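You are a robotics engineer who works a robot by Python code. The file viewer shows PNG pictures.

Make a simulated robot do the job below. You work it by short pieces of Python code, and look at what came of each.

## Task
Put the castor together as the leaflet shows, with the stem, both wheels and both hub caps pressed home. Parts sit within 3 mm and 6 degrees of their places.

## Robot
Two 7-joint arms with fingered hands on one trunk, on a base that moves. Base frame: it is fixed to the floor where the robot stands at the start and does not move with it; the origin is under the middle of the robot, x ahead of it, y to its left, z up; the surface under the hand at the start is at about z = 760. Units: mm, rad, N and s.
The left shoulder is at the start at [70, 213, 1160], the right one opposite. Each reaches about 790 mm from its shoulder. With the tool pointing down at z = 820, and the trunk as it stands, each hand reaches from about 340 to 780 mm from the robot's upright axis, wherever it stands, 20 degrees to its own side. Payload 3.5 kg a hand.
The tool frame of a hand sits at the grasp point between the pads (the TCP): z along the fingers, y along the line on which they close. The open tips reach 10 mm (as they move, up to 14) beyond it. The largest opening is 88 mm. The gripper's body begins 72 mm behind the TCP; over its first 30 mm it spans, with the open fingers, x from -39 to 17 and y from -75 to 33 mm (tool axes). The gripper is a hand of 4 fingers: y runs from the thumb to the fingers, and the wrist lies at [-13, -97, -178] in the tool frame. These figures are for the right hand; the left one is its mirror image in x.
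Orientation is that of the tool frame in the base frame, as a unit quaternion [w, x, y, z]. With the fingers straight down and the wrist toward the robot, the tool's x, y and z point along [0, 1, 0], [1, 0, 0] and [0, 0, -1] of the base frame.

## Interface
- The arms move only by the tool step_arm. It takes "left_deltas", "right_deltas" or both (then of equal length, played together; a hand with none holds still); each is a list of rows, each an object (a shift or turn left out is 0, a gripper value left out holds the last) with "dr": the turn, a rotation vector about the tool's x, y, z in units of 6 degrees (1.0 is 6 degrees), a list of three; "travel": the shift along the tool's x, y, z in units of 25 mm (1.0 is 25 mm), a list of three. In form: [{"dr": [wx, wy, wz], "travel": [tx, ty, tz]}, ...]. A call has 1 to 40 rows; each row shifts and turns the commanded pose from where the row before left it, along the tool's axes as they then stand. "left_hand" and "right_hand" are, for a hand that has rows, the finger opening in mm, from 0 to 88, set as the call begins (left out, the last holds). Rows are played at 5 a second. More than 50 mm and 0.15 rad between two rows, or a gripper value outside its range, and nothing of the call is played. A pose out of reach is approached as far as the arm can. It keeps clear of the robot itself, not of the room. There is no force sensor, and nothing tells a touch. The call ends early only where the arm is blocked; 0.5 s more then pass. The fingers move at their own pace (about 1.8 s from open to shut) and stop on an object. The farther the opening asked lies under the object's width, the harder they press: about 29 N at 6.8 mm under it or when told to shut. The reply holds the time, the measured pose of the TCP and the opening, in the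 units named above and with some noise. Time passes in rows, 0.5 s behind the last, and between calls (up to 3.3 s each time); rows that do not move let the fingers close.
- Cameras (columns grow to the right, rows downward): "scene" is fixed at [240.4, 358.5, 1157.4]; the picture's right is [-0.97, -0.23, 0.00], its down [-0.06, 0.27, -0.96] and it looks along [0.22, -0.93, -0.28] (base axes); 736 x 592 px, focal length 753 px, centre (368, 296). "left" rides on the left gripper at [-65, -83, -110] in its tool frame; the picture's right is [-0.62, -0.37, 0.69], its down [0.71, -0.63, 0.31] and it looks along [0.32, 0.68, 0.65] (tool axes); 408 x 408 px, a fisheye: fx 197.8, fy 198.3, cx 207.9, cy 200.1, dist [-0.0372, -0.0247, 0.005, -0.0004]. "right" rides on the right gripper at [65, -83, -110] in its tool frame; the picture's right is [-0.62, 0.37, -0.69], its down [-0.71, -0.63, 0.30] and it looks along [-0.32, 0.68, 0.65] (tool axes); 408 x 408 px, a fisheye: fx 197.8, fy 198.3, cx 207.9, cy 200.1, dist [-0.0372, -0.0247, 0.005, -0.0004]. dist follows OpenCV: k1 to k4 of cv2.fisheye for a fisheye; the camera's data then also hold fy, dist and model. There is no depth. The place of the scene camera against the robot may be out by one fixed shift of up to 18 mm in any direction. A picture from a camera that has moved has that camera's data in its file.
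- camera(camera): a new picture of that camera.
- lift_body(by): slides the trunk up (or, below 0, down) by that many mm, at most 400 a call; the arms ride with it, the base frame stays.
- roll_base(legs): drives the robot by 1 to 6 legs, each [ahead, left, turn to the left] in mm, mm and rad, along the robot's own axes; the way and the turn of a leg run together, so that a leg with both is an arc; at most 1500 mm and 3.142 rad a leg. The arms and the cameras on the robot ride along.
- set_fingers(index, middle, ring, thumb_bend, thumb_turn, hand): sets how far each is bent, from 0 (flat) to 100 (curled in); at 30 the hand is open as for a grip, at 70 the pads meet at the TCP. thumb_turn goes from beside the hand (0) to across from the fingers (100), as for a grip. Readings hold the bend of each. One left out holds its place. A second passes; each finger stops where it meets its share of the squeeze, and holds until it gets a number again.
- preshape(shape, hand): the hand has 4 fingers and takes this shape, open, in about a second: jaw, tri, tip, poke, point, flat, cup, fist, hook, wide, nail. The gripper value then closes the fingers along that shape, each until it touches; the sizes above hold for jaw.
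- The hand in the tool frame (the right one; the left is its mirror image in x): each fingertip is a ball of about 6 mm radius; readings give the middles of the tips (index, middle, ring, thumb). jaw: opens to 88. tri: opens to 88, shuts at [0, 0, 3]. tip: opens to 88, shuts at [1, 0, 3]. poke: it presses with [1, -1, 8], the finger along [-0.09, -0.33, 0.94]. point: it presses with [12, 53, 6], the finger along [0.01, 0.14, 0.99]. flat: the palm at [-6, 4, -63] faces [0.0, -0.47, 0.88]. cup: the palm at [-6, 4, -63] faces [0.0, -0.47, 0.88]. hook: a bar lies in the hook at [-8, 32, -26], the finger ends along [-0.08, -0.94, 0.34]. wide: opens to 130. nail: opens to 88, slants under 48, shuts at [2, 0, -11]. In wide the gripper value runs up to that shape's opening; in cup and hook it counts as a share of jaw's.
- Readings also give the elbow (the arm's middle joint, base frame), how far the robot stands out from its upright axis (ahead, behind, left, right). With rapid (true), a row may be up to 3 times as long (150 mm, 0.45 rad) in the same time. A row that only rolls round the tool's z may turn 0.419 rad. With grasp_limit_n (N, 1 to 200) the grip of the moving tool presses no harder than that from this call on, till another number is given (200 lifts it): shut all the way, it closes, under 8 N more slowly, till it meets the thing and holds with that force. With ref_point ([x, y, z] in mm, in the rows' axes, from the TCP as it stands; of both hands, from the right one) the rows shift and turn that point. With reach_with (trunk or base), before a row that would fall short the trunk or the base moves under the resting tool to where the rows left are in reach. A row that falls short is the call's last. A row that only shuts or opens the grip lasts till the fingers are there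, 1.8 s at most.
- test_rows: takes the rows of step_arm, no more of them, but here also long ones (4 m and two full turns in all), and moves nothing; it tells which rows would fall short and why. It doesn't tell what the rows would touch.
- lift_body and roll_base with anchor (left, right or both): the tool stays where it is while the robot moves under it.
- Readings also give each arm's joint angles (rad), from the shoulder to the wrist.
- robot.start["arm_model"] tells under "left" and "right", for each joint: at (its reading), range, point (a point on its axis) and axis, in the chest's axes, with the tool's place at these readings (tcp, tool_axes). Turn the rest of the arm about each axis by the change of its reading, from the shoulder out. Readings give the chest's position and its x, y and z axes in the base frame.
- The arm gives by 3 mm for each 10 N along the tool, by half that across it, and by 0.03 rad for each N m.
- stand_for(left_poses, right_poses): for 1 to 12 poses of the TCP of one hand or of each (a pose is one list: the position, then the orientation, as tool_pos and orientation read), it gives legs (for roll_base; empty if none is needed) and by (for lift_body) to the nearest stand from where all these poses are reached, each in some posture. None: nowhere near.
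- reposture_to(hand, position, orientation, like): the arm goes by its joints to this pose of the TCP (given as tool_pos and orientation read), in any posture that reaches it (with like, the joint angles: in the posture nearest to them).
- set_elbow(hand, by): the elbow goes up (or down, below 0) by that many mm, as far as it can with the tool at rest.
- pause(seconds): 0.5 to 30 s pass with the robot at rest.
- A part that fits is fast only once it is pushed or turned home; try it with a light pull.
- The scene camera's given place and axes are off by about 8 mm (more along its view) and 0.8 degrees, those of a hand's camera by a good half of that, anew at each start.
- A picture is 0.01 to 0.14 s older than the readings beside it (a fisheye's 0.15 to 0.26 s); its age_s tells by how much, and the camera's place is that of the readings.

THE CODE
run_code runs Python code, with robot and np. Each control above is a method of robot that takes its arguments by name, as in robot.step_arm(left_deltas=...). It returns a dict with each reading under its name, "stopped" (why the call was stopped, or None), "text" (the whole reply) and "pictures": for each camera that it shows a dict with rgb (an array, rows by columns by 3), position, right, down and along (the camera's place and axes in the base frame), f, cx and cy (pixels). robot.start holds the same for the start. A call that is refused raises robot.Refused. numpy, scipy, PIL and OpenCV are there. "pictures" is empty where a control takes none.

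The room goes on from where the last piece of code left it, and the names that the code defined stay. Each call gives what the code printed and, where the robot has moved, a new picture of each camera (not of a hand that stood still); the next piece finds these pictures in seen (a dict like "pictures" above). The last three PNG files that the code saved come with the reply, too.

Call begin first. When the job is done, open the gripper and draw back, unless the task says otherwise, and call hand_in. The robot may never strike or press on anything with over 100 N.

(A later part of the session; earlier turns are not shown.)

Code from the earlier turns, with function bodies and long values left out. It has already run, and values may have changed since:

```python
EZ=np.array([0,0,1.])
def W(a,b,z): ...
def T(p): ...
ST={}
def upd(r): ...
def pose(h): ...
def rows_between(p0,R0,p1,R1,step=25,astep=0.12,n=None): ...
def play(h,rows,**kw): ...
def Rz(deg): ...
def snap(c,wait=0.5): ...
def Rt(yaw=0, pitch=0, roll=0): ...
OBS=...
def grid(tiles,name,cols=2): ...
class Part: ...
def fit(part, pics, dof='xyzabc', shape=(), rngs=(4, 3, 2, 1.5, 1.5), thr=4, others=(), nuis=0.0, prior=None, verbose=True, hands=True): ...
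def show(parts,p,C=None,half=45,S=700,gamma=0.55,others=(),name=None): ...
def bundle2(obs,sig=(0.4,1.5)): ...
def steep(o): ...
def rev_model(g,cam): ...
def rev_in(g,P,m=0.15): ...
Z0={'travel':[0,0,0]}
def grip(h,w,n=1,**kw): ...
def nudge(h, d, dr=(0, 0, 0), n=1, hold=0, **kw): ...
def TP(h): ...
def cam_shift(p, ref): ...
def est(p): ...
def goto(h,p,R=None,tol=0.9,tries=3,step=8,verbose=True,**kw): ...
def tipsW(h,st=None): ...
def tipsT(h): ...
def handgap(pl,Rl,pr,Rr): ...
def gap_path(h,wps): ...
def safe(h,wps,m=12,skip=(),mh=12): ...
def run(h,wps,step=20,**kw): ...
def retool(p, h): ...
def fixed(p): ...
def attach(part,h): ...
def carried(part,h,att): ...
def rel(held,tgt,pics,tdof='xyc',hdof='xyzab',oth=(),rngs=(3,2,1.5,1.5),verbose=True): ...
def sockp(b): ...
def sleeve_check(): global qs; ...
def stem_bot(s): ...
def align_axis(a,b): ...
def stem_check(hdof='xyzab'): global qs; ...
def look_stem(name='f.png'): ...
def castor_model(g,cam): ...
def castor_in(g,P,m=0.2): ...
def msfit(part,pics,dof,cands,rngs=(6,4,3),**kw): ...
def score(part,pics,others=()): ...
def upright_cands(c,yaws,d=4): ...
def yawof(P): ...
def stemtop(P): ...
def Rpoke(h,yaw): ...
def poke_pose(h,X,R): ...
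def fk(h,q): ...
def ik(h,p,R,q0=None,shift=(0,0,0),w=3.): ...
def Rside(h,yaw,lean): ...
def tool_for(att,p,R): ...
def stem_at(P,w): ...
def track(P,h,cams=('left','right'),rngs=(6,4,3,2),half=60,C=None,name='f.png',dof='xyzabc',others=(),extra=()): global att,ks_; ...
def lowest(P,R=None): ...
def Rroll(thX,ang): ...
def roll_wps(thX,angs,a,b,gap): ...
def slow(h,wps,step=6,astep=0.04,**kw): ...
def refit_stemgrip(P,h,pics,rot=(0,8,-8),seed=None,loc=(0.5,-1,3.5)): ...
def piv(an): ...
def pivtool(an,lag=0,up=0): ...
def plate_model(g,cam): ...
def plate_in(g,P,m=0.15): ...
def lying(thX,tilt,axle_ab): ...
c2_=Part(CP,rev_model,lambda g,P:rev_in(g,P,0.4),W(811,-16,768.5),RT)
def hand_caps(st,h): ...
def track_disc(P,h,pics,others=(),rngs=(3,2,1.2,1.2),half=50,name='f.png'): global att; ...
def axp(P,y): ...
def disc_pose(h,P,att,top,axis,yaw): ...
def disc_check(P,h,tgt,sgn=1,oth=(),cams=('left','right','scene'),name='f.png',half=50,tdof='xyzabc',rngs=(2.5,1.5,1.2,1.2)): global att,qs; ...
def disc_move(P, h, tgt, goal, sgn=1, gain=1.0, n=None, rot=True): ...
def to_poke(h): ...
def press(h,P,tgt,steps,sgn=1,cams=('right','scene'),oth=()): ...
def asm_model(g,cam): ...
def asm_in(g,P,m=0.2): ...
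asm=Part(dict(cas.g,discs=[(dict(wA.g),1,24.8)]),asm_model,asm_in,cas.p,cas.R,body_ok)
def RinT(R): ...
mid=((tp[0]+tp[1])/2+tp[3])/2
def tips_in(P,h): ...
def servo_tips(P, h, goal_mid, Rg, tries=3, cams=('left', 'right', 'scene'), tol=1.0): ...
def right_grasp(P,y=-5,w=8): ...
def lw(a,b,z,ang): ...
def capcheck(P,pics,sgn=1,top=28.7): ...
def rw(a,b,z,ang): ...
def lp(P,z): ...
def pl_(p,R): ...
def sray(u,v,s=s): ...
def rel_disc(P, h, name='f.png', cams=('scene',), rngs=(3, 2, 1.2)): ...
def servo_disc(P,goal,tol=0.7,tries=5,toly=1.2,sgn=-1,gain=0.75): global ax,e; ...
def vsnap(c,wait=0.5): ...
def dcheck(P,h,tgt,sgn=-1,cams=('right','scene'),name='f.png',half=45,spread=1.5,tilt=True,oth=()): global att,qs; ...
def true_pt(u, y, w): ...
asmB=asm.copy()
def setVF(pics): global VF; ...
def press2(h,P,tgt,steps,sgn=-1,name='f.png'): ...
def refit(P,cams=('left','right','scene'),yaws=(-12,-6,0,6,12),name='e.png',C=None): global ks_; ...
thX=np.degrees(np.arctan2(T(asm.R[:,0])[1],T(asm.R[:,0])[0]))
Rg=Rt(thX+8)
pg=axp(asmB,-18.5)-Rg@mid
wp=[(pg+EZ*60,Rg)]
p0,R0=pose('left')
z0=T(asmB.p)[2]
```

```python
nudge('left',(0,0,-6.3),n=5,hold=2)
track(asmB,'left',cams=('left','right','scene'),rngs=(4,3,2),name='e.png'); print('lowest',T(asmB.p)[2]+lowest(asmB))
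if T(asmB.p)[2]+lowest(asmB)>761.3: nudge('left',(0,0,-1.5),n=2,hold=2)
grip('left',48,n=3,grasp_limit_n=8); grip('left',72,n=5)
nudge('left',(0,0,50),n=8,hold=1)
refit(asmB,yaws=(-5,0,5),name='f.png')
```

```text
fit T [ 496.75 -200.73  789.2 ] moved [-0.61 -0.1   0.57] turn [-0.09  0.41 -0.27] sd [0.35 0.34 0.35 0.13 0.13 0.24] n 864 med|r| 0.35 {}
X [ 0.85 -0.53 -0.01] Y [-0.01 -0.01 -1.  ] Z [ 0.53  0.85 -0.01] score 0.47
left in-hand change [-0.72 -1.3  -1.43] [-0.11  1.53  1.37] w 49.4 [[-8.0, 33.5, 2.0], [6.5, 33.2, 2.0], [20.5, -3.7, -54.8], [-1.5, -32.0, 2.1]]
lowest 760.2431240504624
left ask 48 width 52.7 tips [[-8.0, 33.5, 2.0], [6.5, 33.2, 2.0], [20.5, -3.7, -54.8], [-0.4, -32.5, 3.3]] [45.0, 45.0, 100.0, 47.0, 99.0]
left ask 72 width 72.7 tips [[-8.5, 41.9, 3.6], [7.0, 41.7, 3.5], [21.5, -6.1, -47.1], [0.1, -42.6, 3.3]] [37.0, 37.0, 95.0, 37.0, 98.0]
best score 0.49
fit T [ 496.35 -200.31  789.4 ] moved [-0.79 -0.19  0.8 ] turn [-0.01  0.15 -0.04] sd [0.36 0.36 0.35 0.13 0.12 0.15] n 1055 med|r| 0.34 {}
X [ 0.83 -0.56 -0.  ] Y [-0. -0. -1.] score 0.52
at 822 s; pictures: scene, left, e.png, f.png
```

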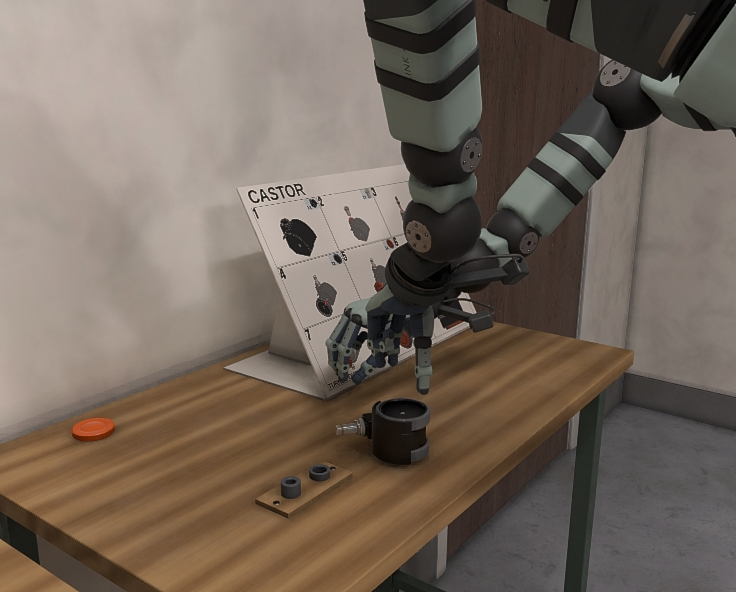

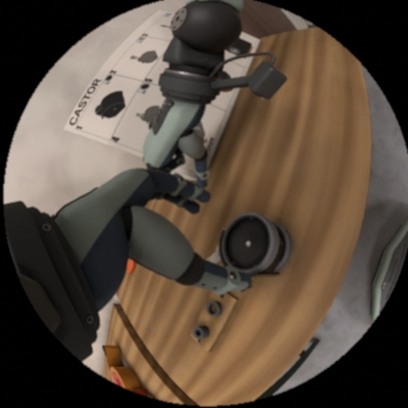

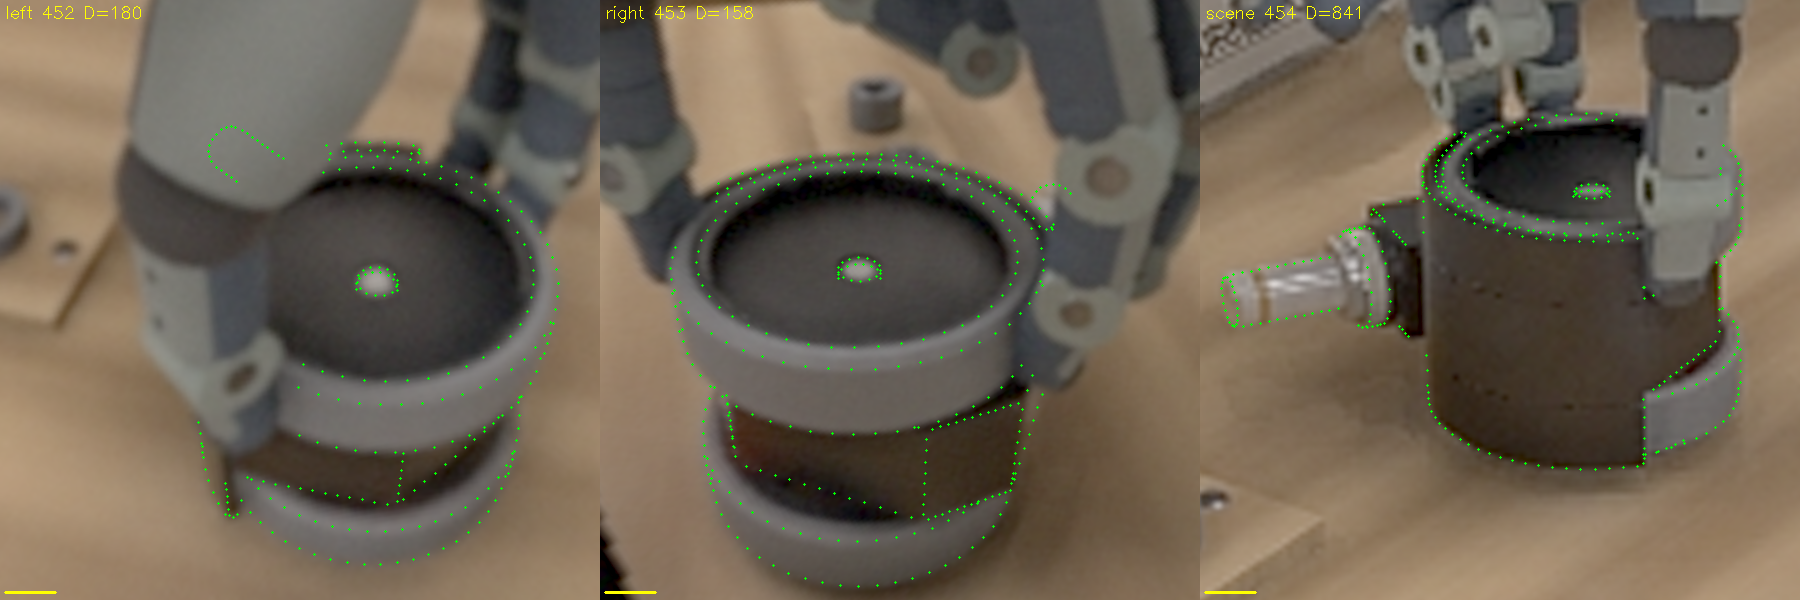

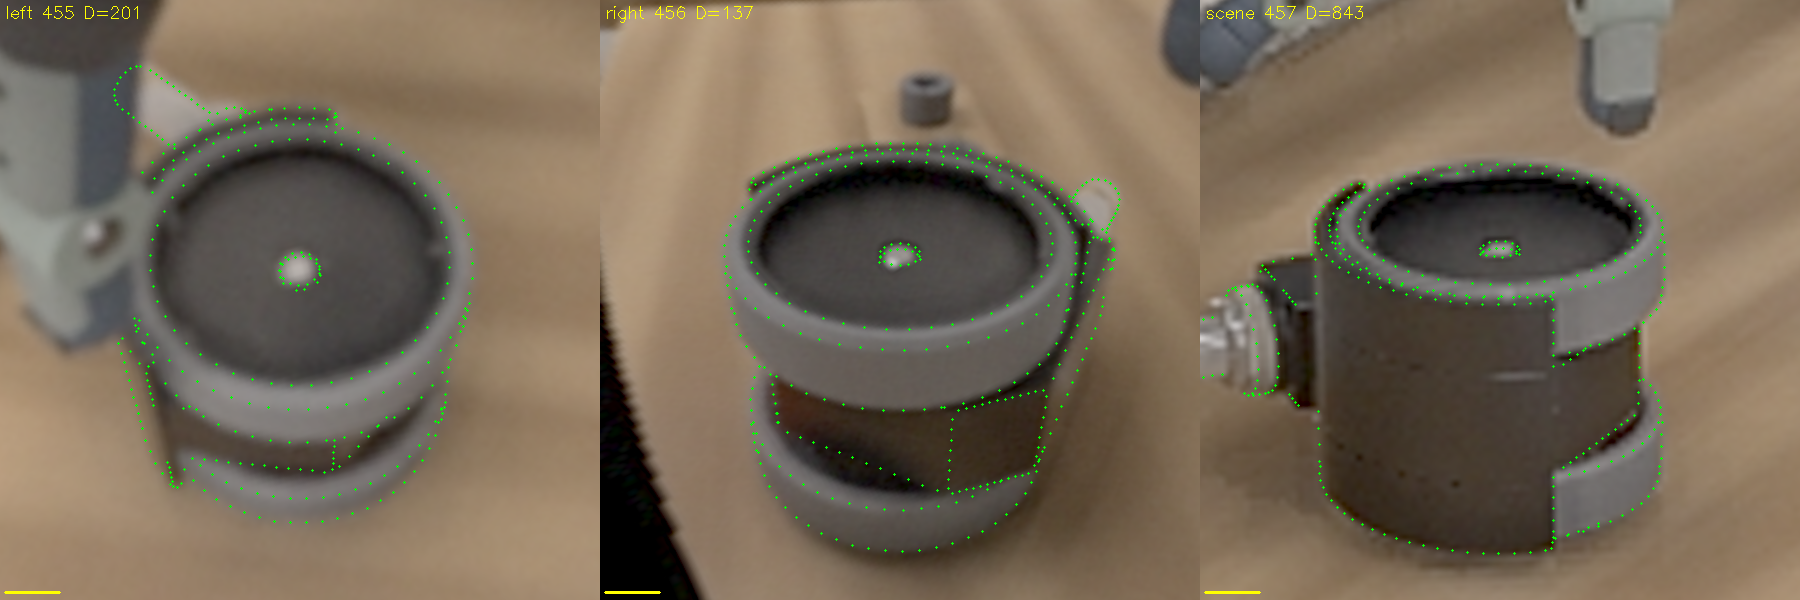

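```python
OBS['body']=(asmB.p.copy(),36,819); OBS['stem']=(stem_at(asmB,55),22,797)
wp=[(W(505,-130,870),Rt(-25)),(W(630,-50,860),Rt(-20))]
if safe('left',wp):
    run('left',wp)
    r=upd(robot.roll_base(legs=[[105,0,0]],anchor='both')); print(TP('left'),TP('right'),T(np.array(ST['robot x, y, heading'][:2]+[0])))
    upd(robot.preshape(shape='tip',hand='left')); grip('left',60,n=3)
    Rc=Rt(-12); c2_.g['t']=7.6
    wp=[(lp(c2_,768.4+40),Rc)]
    if safe('left',wp):
        run('left',wp)
        c2_.p[2]=768.4
        pics=[snap('left'),snap('scene',0)]
        fit(c2_,pics,dof='xy',rngs=(4,2.5,1.5)); fit(c2_,pics,dof='xy',rngs=(1.5,1.2),nuis=1)
        grid([show(c2_,fixed(k),half=45,S=700) for k in pics],'f.png',2)
```

```text
OK [array([ 505., -130.,  870.]), array([630., -50., 860.])] [(28.4, 'body', 0), (47.2, 'body', 0)] [(29.6, 6, 5), (63.1, 4, 4)] every row is in reach
left at T [627.25 -51.06 860.1 ] err [ 2.75  1.06 -0.1 ] [-0.24 -0.09  0.18] w 72.7 j [2.049, 0.389, 0.374, 1.585, 0.126, 0.059, -0.702] elbow [ 355.16   74.34 1259.7 ]
[628.67 -49.79 861.6 ] [ 601.58 -236.43  818.6 ] [ 134.78 -241.92    0.  ]
left ask 60 width 60.7 tips [[-0.4, 35.9, 2.5], [7.5, -3.7, -39.8], [21.5, -6.1, -47.1], [0.0, -37.0, 2.7]] [42.0, 93.0, 95.0, 41.0, 100.0]
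OK [array([811.78, -16.06, 808.4 ])] [(17.8, 'wall', 8)] [(120.8, 15, 4)] every row is in reach
left at T [810.98 -16.79 806.  ] err [0.8  0.73 2.4 ] [-0.07 -0.09 -0.07] w 60.7 j [1.728, 0.283, 0.4, 1.028, 0.112, -0.122, -0.611] elbow [ 487.28   45.66 1176.7 ]
fit T [811.33 -15.37 768.4 ] moved [-0.45  0.68  0.  ] turn [0. 0. 0.] sd [0.12 0.12] n 204 med|r| 0.47 {}
fit T [811.58 -15.17 768.4 ] moved [0.25 0.2  0.  ] turn [0. 0. 0.] sd [0.57 0.54] n 196 med|r| 0.23 {}
at 833 s; pictures: scene, left, f.png
```

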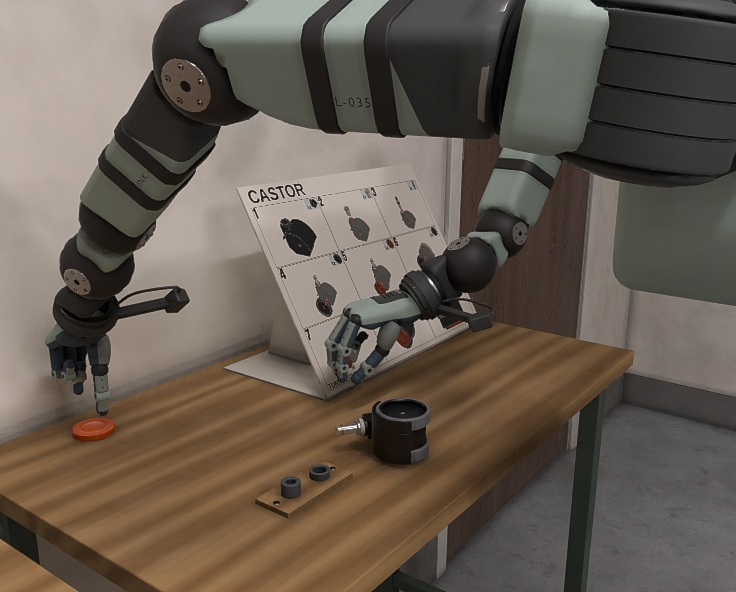

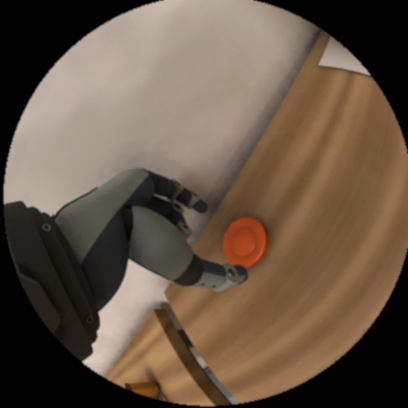

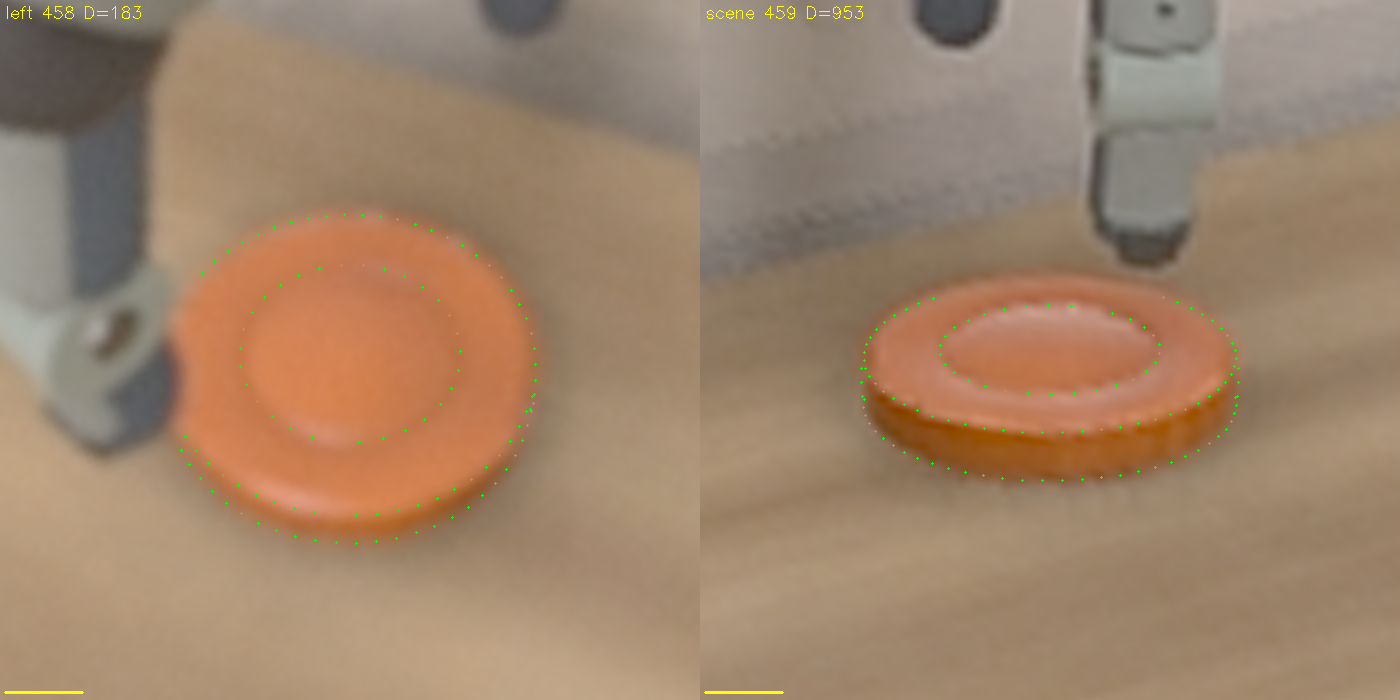

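```python
def in_tool(P,h,name=None):
    pics=[snap(h),snap('scene',0)]
    Q=P.copy(); fit(Q,pics[:1],dof='xy',rngs=(3,2,1.2),verbose=False); p,R=pose(h); e=R.T@(Q.p-p); print('in tool',e,TP(h))
    if name: grid([show(Q,k,half=45,S=700) for k in pics],name,2)
    return e
goto('left',c2_.p+EZ*13,Rc,step=6)
e=in_tool(c2_,'left')
p,R=pose('left'); play('left',rows_between(p,R,p+R@(e-np.array([0,-0.5,2.5])),Rc,step=2.5)+[Z0,Z0])
for i in range(3):
    e=in_tool(c2_,'left','e.png'); d=e-np.array([0,-0.5,0.9])
    if np.linalg.norm(d[:2])<1.2 and abs(d[2])<0.8: break
    p,R=pose('left'); play('left',rows_between(p,R,p+R@(0.75*d),R,n=1)+[Z0,Z0])
e=in_tool(c2_,'left','e.png')
```

```text
left at T [812.38 -15.75 782.2 ] err [-0.8   0.58 -0.8 ] [-0.02  0.16  0.03] w 60.7 j [1.651, 0.269, 0.398, 0.953, 0.084, -0.122, -0.613]
in tool [-1.32 -1.26 13.7 ] [812.25 -15.7  782.1 ]
in tool [-0.97  1.35  1.2 ] [809.91 -15.83 769.6 ]
in tool [ 1.71 -1.34  3.3 ] [813.   -17.44 771.7 ]
in tool [-2.49 -0.1   1.11] [812.19 -13.54 769.5 ]
in tool [-0.47 -0.42  1.3 ] [811.3  -17.52 769.7 ]
at 842 s; pictures: scene, left, e.png
```

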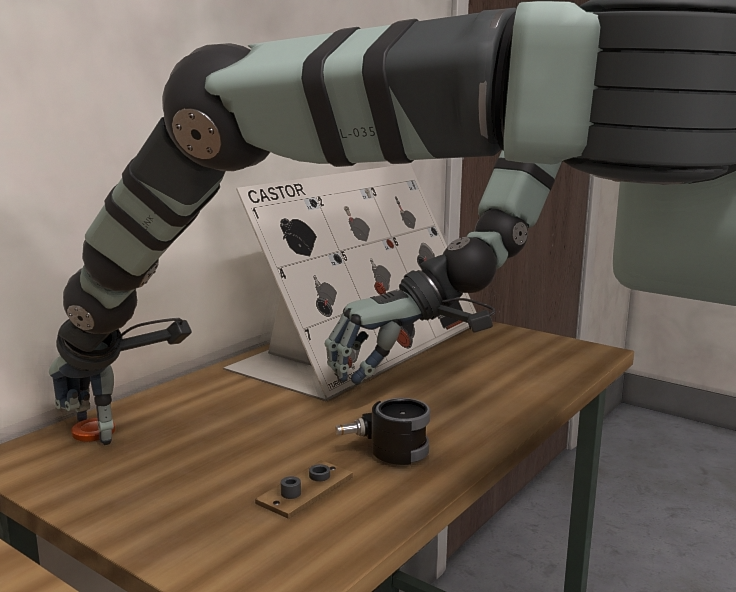

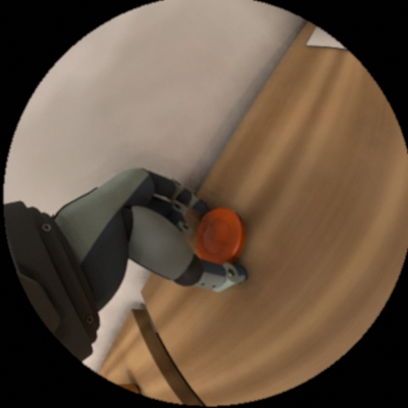

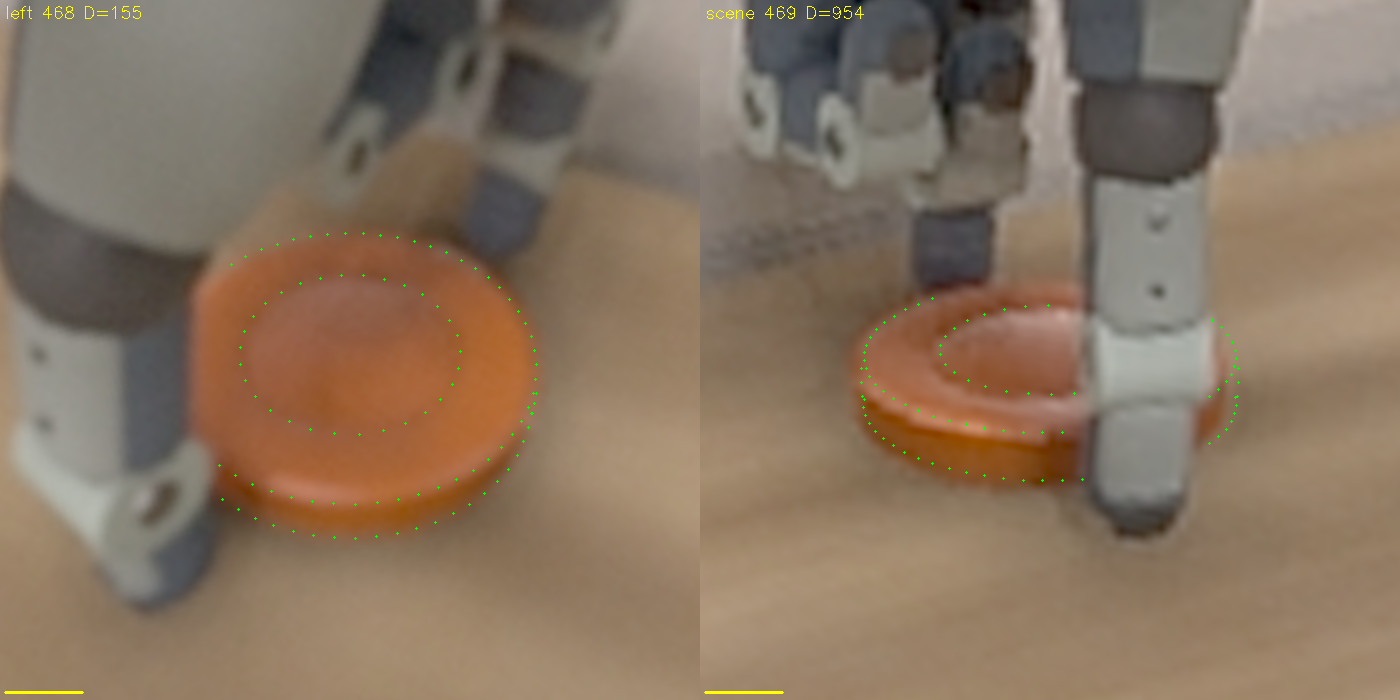

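```python
grip('left',38,n=10,grasp_limit_n=6)
att=attach(c2_,'left'); att=(np.array([-0.3,-1,1.0]),att[1])
nudge('left',(0,0,16),n=5,hold=1)
track_disc(c2_,'left',[snap('left'),snap('scene',0)],rngs=(4,2.5,1.2,1.2))
```

```text
left ask 38 width 42.8 tips [[0.1, 27.5, 3.3], [7.3, -1.4, -48.9], [20.8, -3.8, -55.5], [-1.7, -28.9, 1.9]] [50.0, 100.0, 100.0, 50.0, 100.0]
fit T [814.17 -17.05 780.62] moved [ 0.65  0.16 -0.66] turn [ 0.73 -0.22 -0.  ] sd [0.76 0.52 0.84 0.53 0.49] n 162 med|r| 0.17 {}
axis [0.   0.01 1.  ] in tool [0.19 1.99 2.37] [ 0.01 -0.   -1.  ] 42.6 [[0.1, 27.5, 3.3], [7.3, -1.4, -48.9], [20.8, -3.8, -55.5], [-1.7, -28.9, 1.9]]
at 847 s; pictures: scene, left, f.png
```

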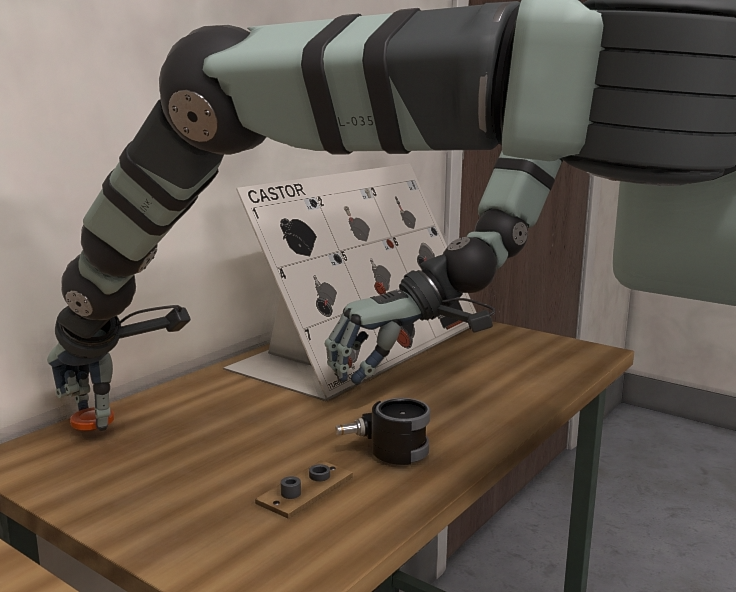

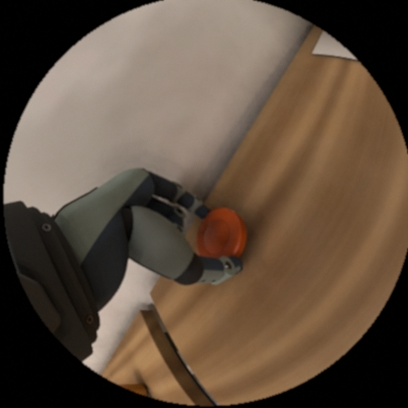

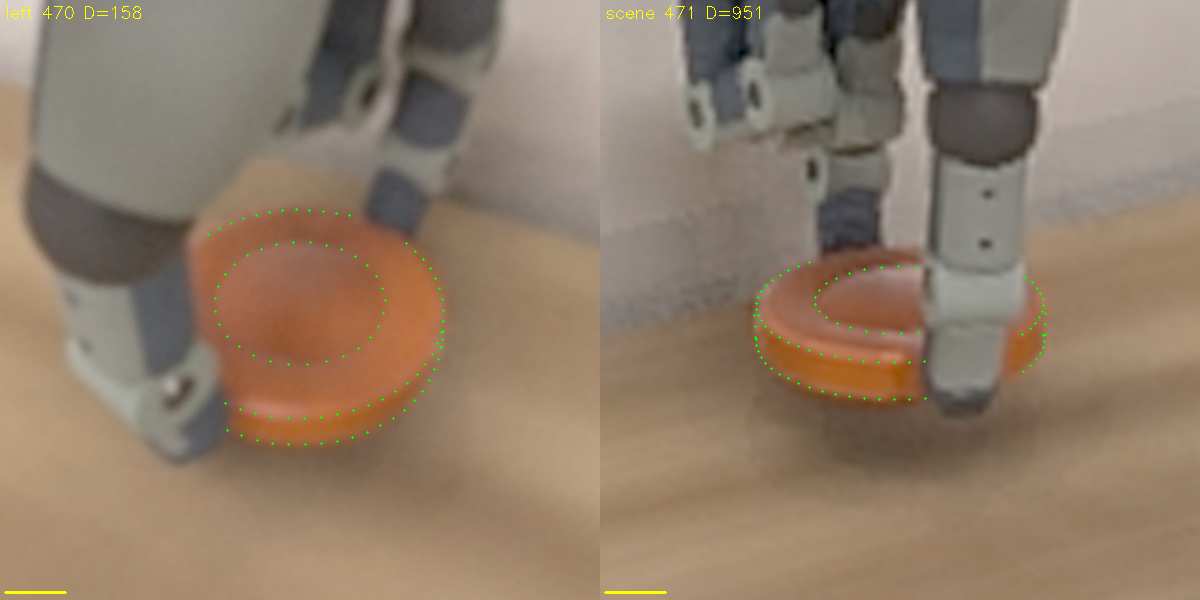

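```python
OBS.pop('cap2',None)
att=(np.array([0,-0.5,1.0]),att[1])
wp=[(W(780,-25,810),Rc),(W(630,-50,850),Rt(-18))]
if safe('left',wp,m=8):
    run('left',wp,step=15)
    r=upd(robot.roll_base(legs=[[-105,0,0]],anchor='both')); print(TP('left'),TP('right'),T(np.array(ST['robot x, y, heading'][:2]+[0])),ST['left_gripper_width'])
    refit(asmB,cams=('right','scene','left'),yaws=(-4,0,4),name='e.png'); setVF(ks_)
    thX=np.degrees(np.arctan2(T(asmB.R[:,0])[1],T(asmB.R[:,0])[0])); print(thX)
    tgtp=disc_pose('left',c2_,att,axp(asmB,-(40+7.6)),-asmB.R[:,1],thX+13)
    wp=[(W(520,-130,862),Rt(-20)),(tgtp[0]+EZ*15,tgtp[1]),tgtp]
    if safe('left',wp,skip=('body','stem'),mh=10):
        run('left',wp,step=12)
        e,ax=dcheck(c2_,'left',asmB,spread=2)
```

```text
OK [array([780., -25., 810.]), array([630., -50., 850.])] [(12.6, 'table', 0), (39.7, 'table', 0)] [(123.7, 15, 4), (112.2, 15, 4)] every row is in reach
left at T [628.08 -51.46 852.5 ] err [ 1.92  1.46 -2.5 ] [ 0.01 -0.16  0.03] w 42.6 j [2.169, 0.508, 0.325, 2.042, 0.157, 0.396, -0.695] elbow [ 430.75  109.41 1279.2 ]
[629.85 -51.79 851.  ] [ 601.28 -236.23  818.1 ] [  29.92 -242.65    0.  ] 42.6
best score 0.52
fit T [ 496.93 -199.92  788.84] moved [-0.15 -0.03  0.27] turn [ 0.1   0.32 -0.06] sd [0.36 0.38 0.42 0.13 0.13 0.17] n 863 med|r| 0.32 {}
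X [ 0.84 -0.55 -0.01] Y [-0.01  0.   -1.  ] score 0.55
-33.28293445423298
OK [array([ 520., -130.,  862.]), array([ 497.67, -200.19,  852.44]), array([ 497.67, -200.19,  837.44])] [(65.1, 'holder', 3), (74.3, 'holder', 3), (66.9, 'table', 0)] [(52.3, 4, 4), (26.7, 4, 5), (26.7, 4, 5)] every row is in reach
left at T [ 497.68 -201.48  838.7 ] err [-0.01  1.29 -1.26] [-0.14  0.09  0.26] w 42.6 j [2.059, 0.072, 0.597, 2.009, 0.435, 0.506, -0.216] elbow [ 371.79  -25.2  1272.4 ]
bottom in body [  0.98 -39.44  -0.18] tilt deg [0.16 0.01] body [ 496.66 -199.27  789.04] [ 0. -0.  1.] sc 0.57 0.67 in tool [ 1.1  -0.87  2.53] TCP [ 497.96 -201.36  838.6 ] w 42.6
at 859 s; pictures: scene, left, e.png, f.png
```

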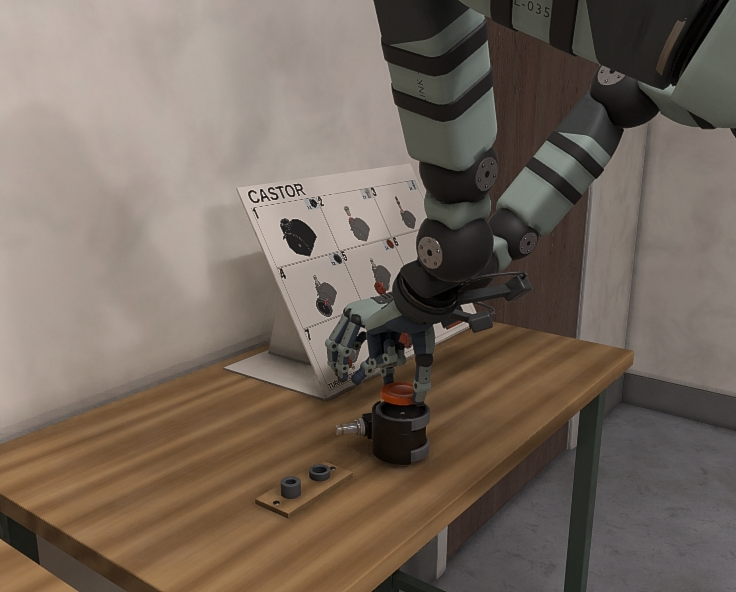

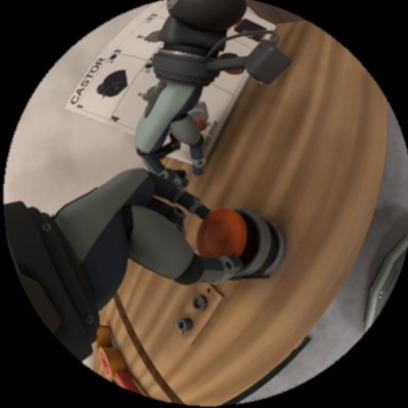

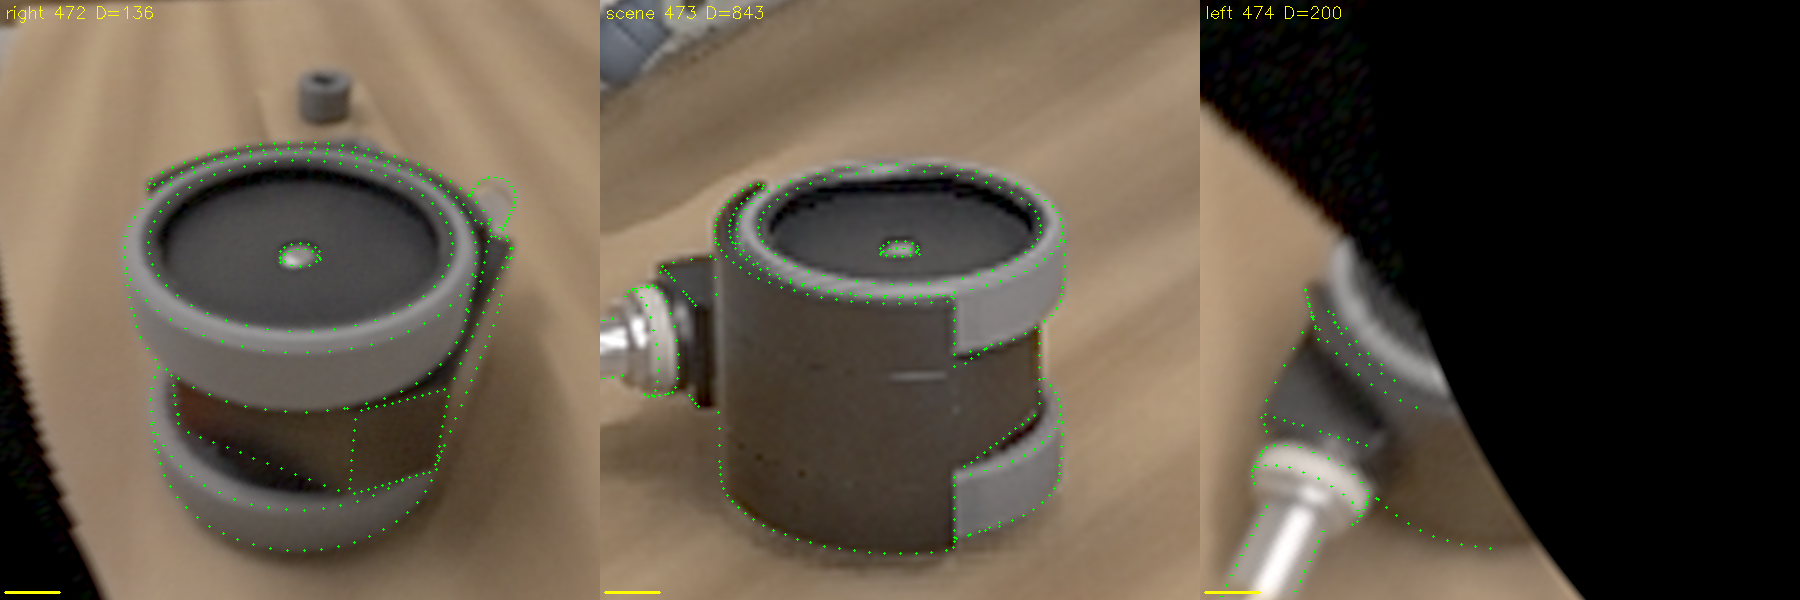

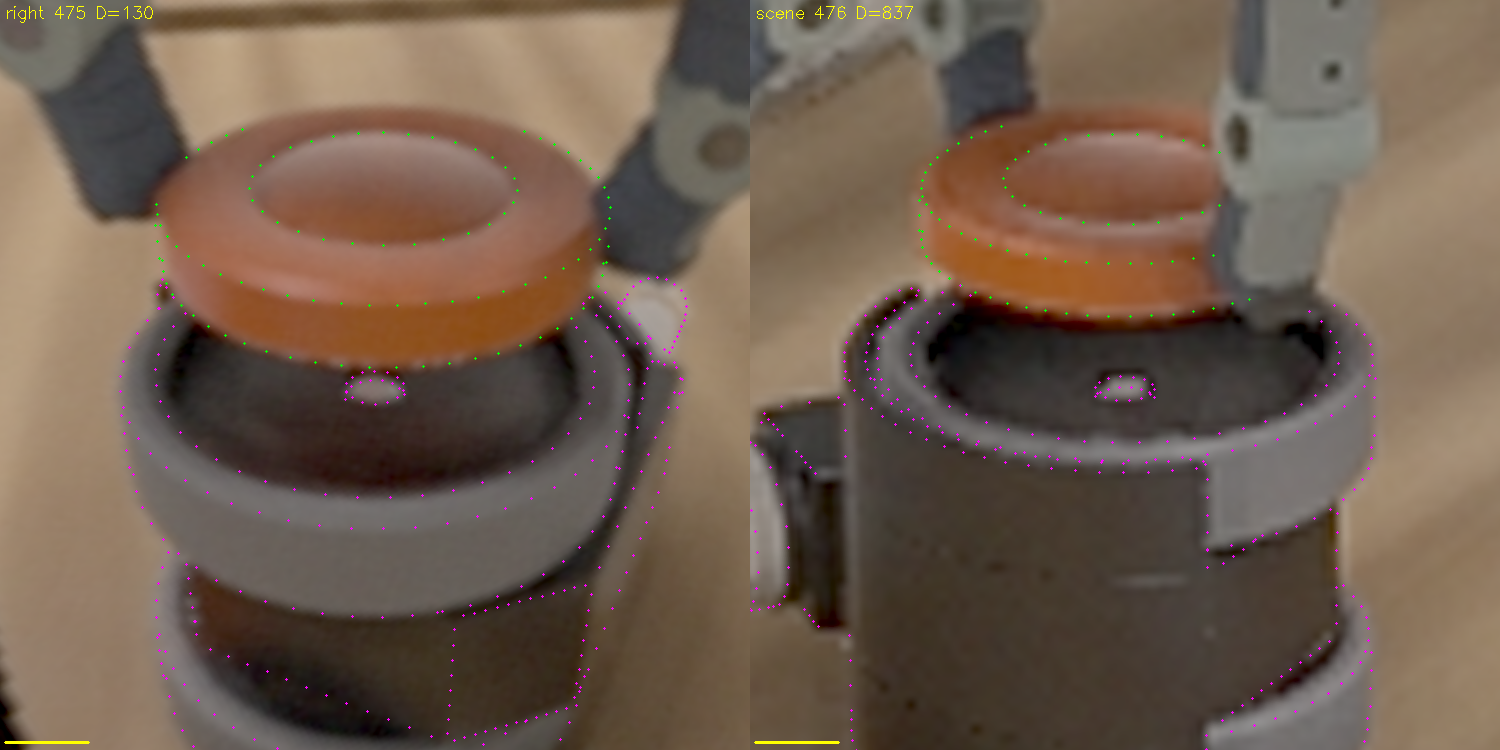

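```python
def servo_disc(P,tgt,goal,tol=0.7,tries=5,toly=1.2,sgn=-1,gain=0.7):
    global e,ax
    for i in range(tries):
        d=np.array(goal)-e
        if i>0 and np.hypot(d[0],d[2])<tol and abs(d[1])<toly: return True
        big=np.linalg.norm(d)>3
        r=disc_move(P,'left',tgt,goal,sgn=sgn,gain=1.0 if big else gain,rot=False)
        if r.get('stopped'): return False
        e,ax=dcheck(P,'left',tgt,sgn=sgn)
        if np.degrees(np.hypot(ax[0],ax[2]))>2.5: print('tilted'); return False
    d=np.array(goal)-e
    return bool(np.hypot(d[0],d[2])<tol and abs(d[1])<toly)
print(servo_disc(c2_,asmB,(0,-27,0),tol=0.55,toly=1.0))
```

```text
bottom in body [ -1.12 -26.71   1.22] tilt deg [ 0.7  -0.16] body [ 496.77 -199.05  788.89] [ 0. -0.  1.] sc 0.57 0.76 in tool [ 2.09 -0.21  1.92] TCP [ 496.09 -199.55  825.1 ] w 42.6
bottom in body [  0.16 -27.01  -0.52] tilt deg [ 0.55 -0.27] body [ 496.73 -199.08  788.85] [0. 0. 1.] sc 0.55 0.76 in tool [ 0.49 -1.83  2.56] TCP [ 498.26 -200.79  826.  ] w 42.6
True
at 862 s; pictures: scene, left, f.png
```

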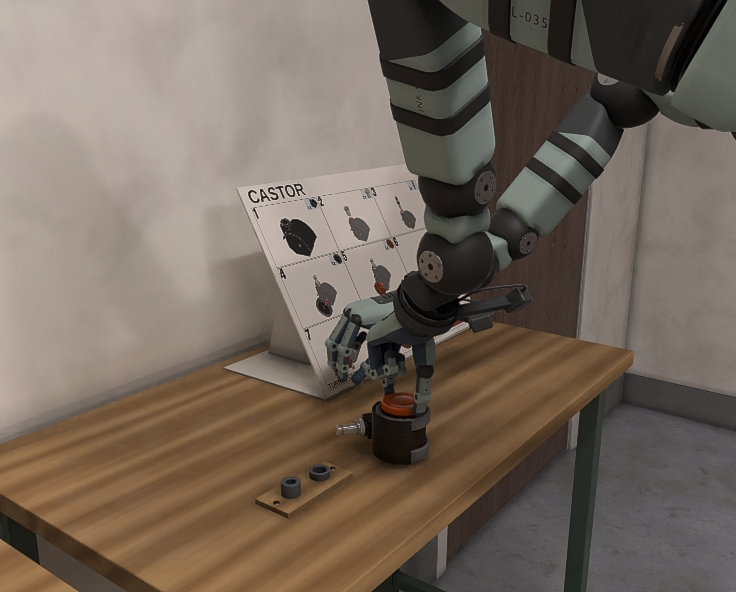

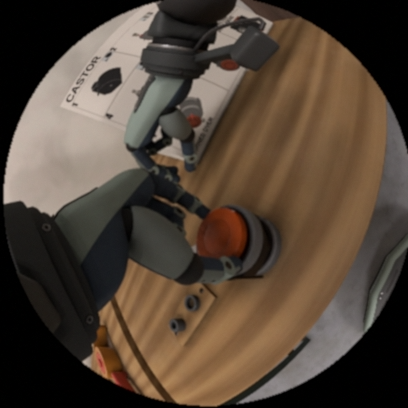

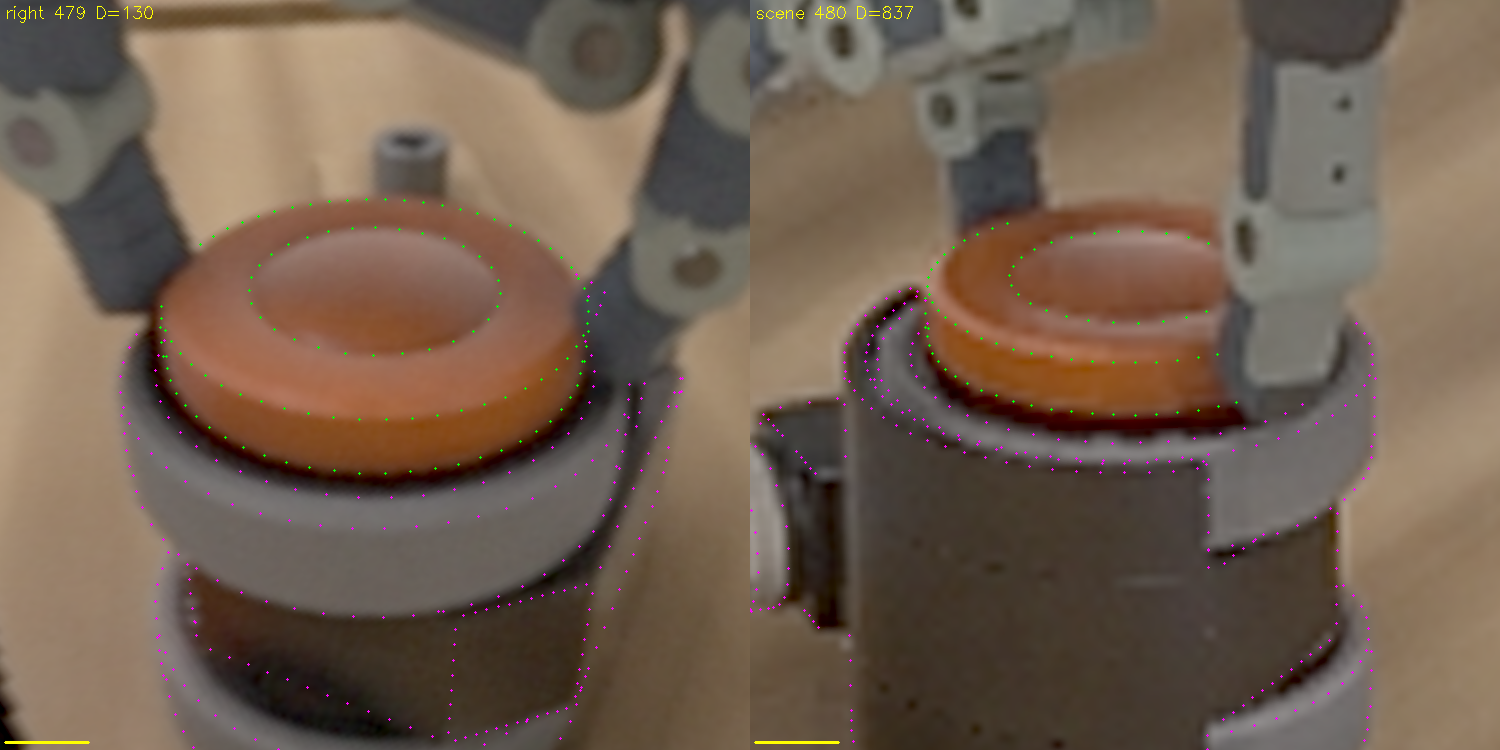

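```python
print(servo_disc(c2_,asmB,(0,-23.6,0),tol=0.7,toly=1.3,tries=3))
```

```text
bottom in body [  0.34 -24.44   0.65] tilt deg [-0.23 -0.32] body [ 497.03 -199.48  788.72] [ 0.01 -0.01  1.  ] sc 0.55 0.68 in tool [ 1.27 -0.5   3.86] TCP [ 498.03 -200.78  824.6 ] w 42.5
bottom in body [  0.38 -24.58   0.24] tilt deg [-0.3   0.16] body [ 496.99 -199.5   788.74] [ 0.01 -0.01  1.  ] sc 0.57 0.68 in tool [ 0.97 -0.36  3.59] TCP [ 497.63 -200.85  824.5 ] w 42.5
True
at 864 s; pictures: scene, f.png
```

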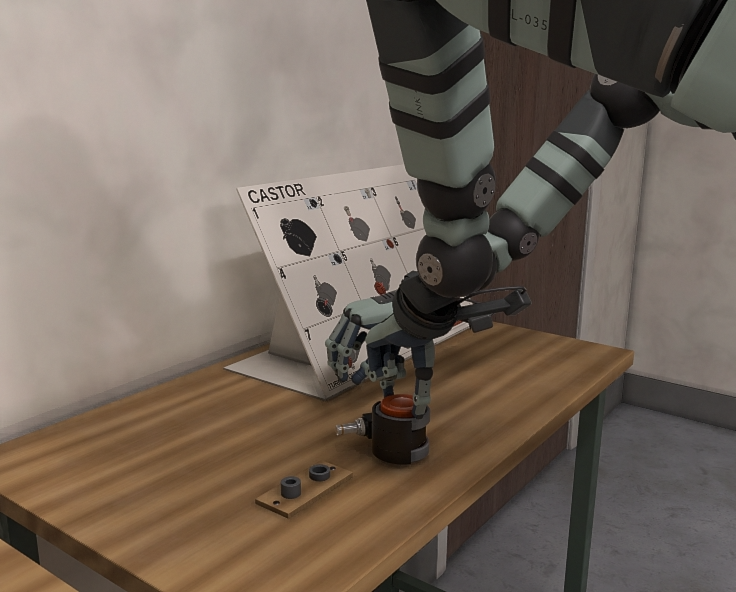

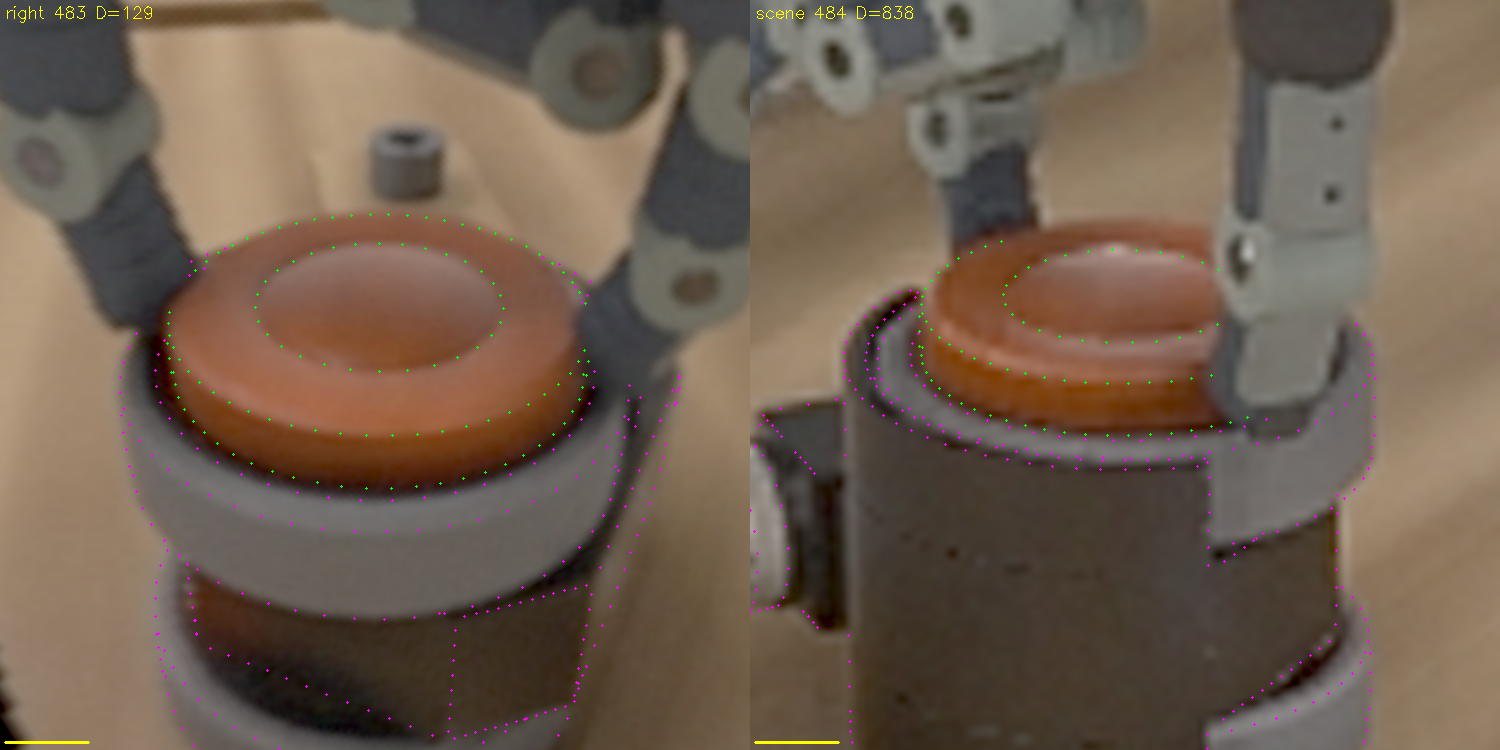

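```python
grip('left',60,n=5)
nudge('left',(0,0,42),n=8,hold=1)
c2_.p=axp(asmB,-28.6)
e,ax=dcheck(c2_,None,asmB,spread=1.5)
e,ax=dcheck(c2_,None,asmB,spread=1.5,name=None)
```

```text
left ask 60 width 61.4 tips [[-0.1, 36.1, 3.1], [7.5, -3.2, -40.3], [20.3, -6.6, -46.6], [0.2, -37.0, 2.1]] [42.0, 93.0, 95.0, 41.0, 100.0]
bottom in body [  0.09 -20.93   0.04] tilt deg [ 0.02 -0.58] body [ 496.8  -199.44  788.99] [0. 0. 1.] sc 0.58 0.76 
bottom in body [  0.06 -20.94   0.07] tilt deg [ 0.01 -0.74] body [ 496.7  -199.42  789.01] [0. 0. 1.] sc 0.58 0.75
at 869 s; pictures: scene, left, f.png
```

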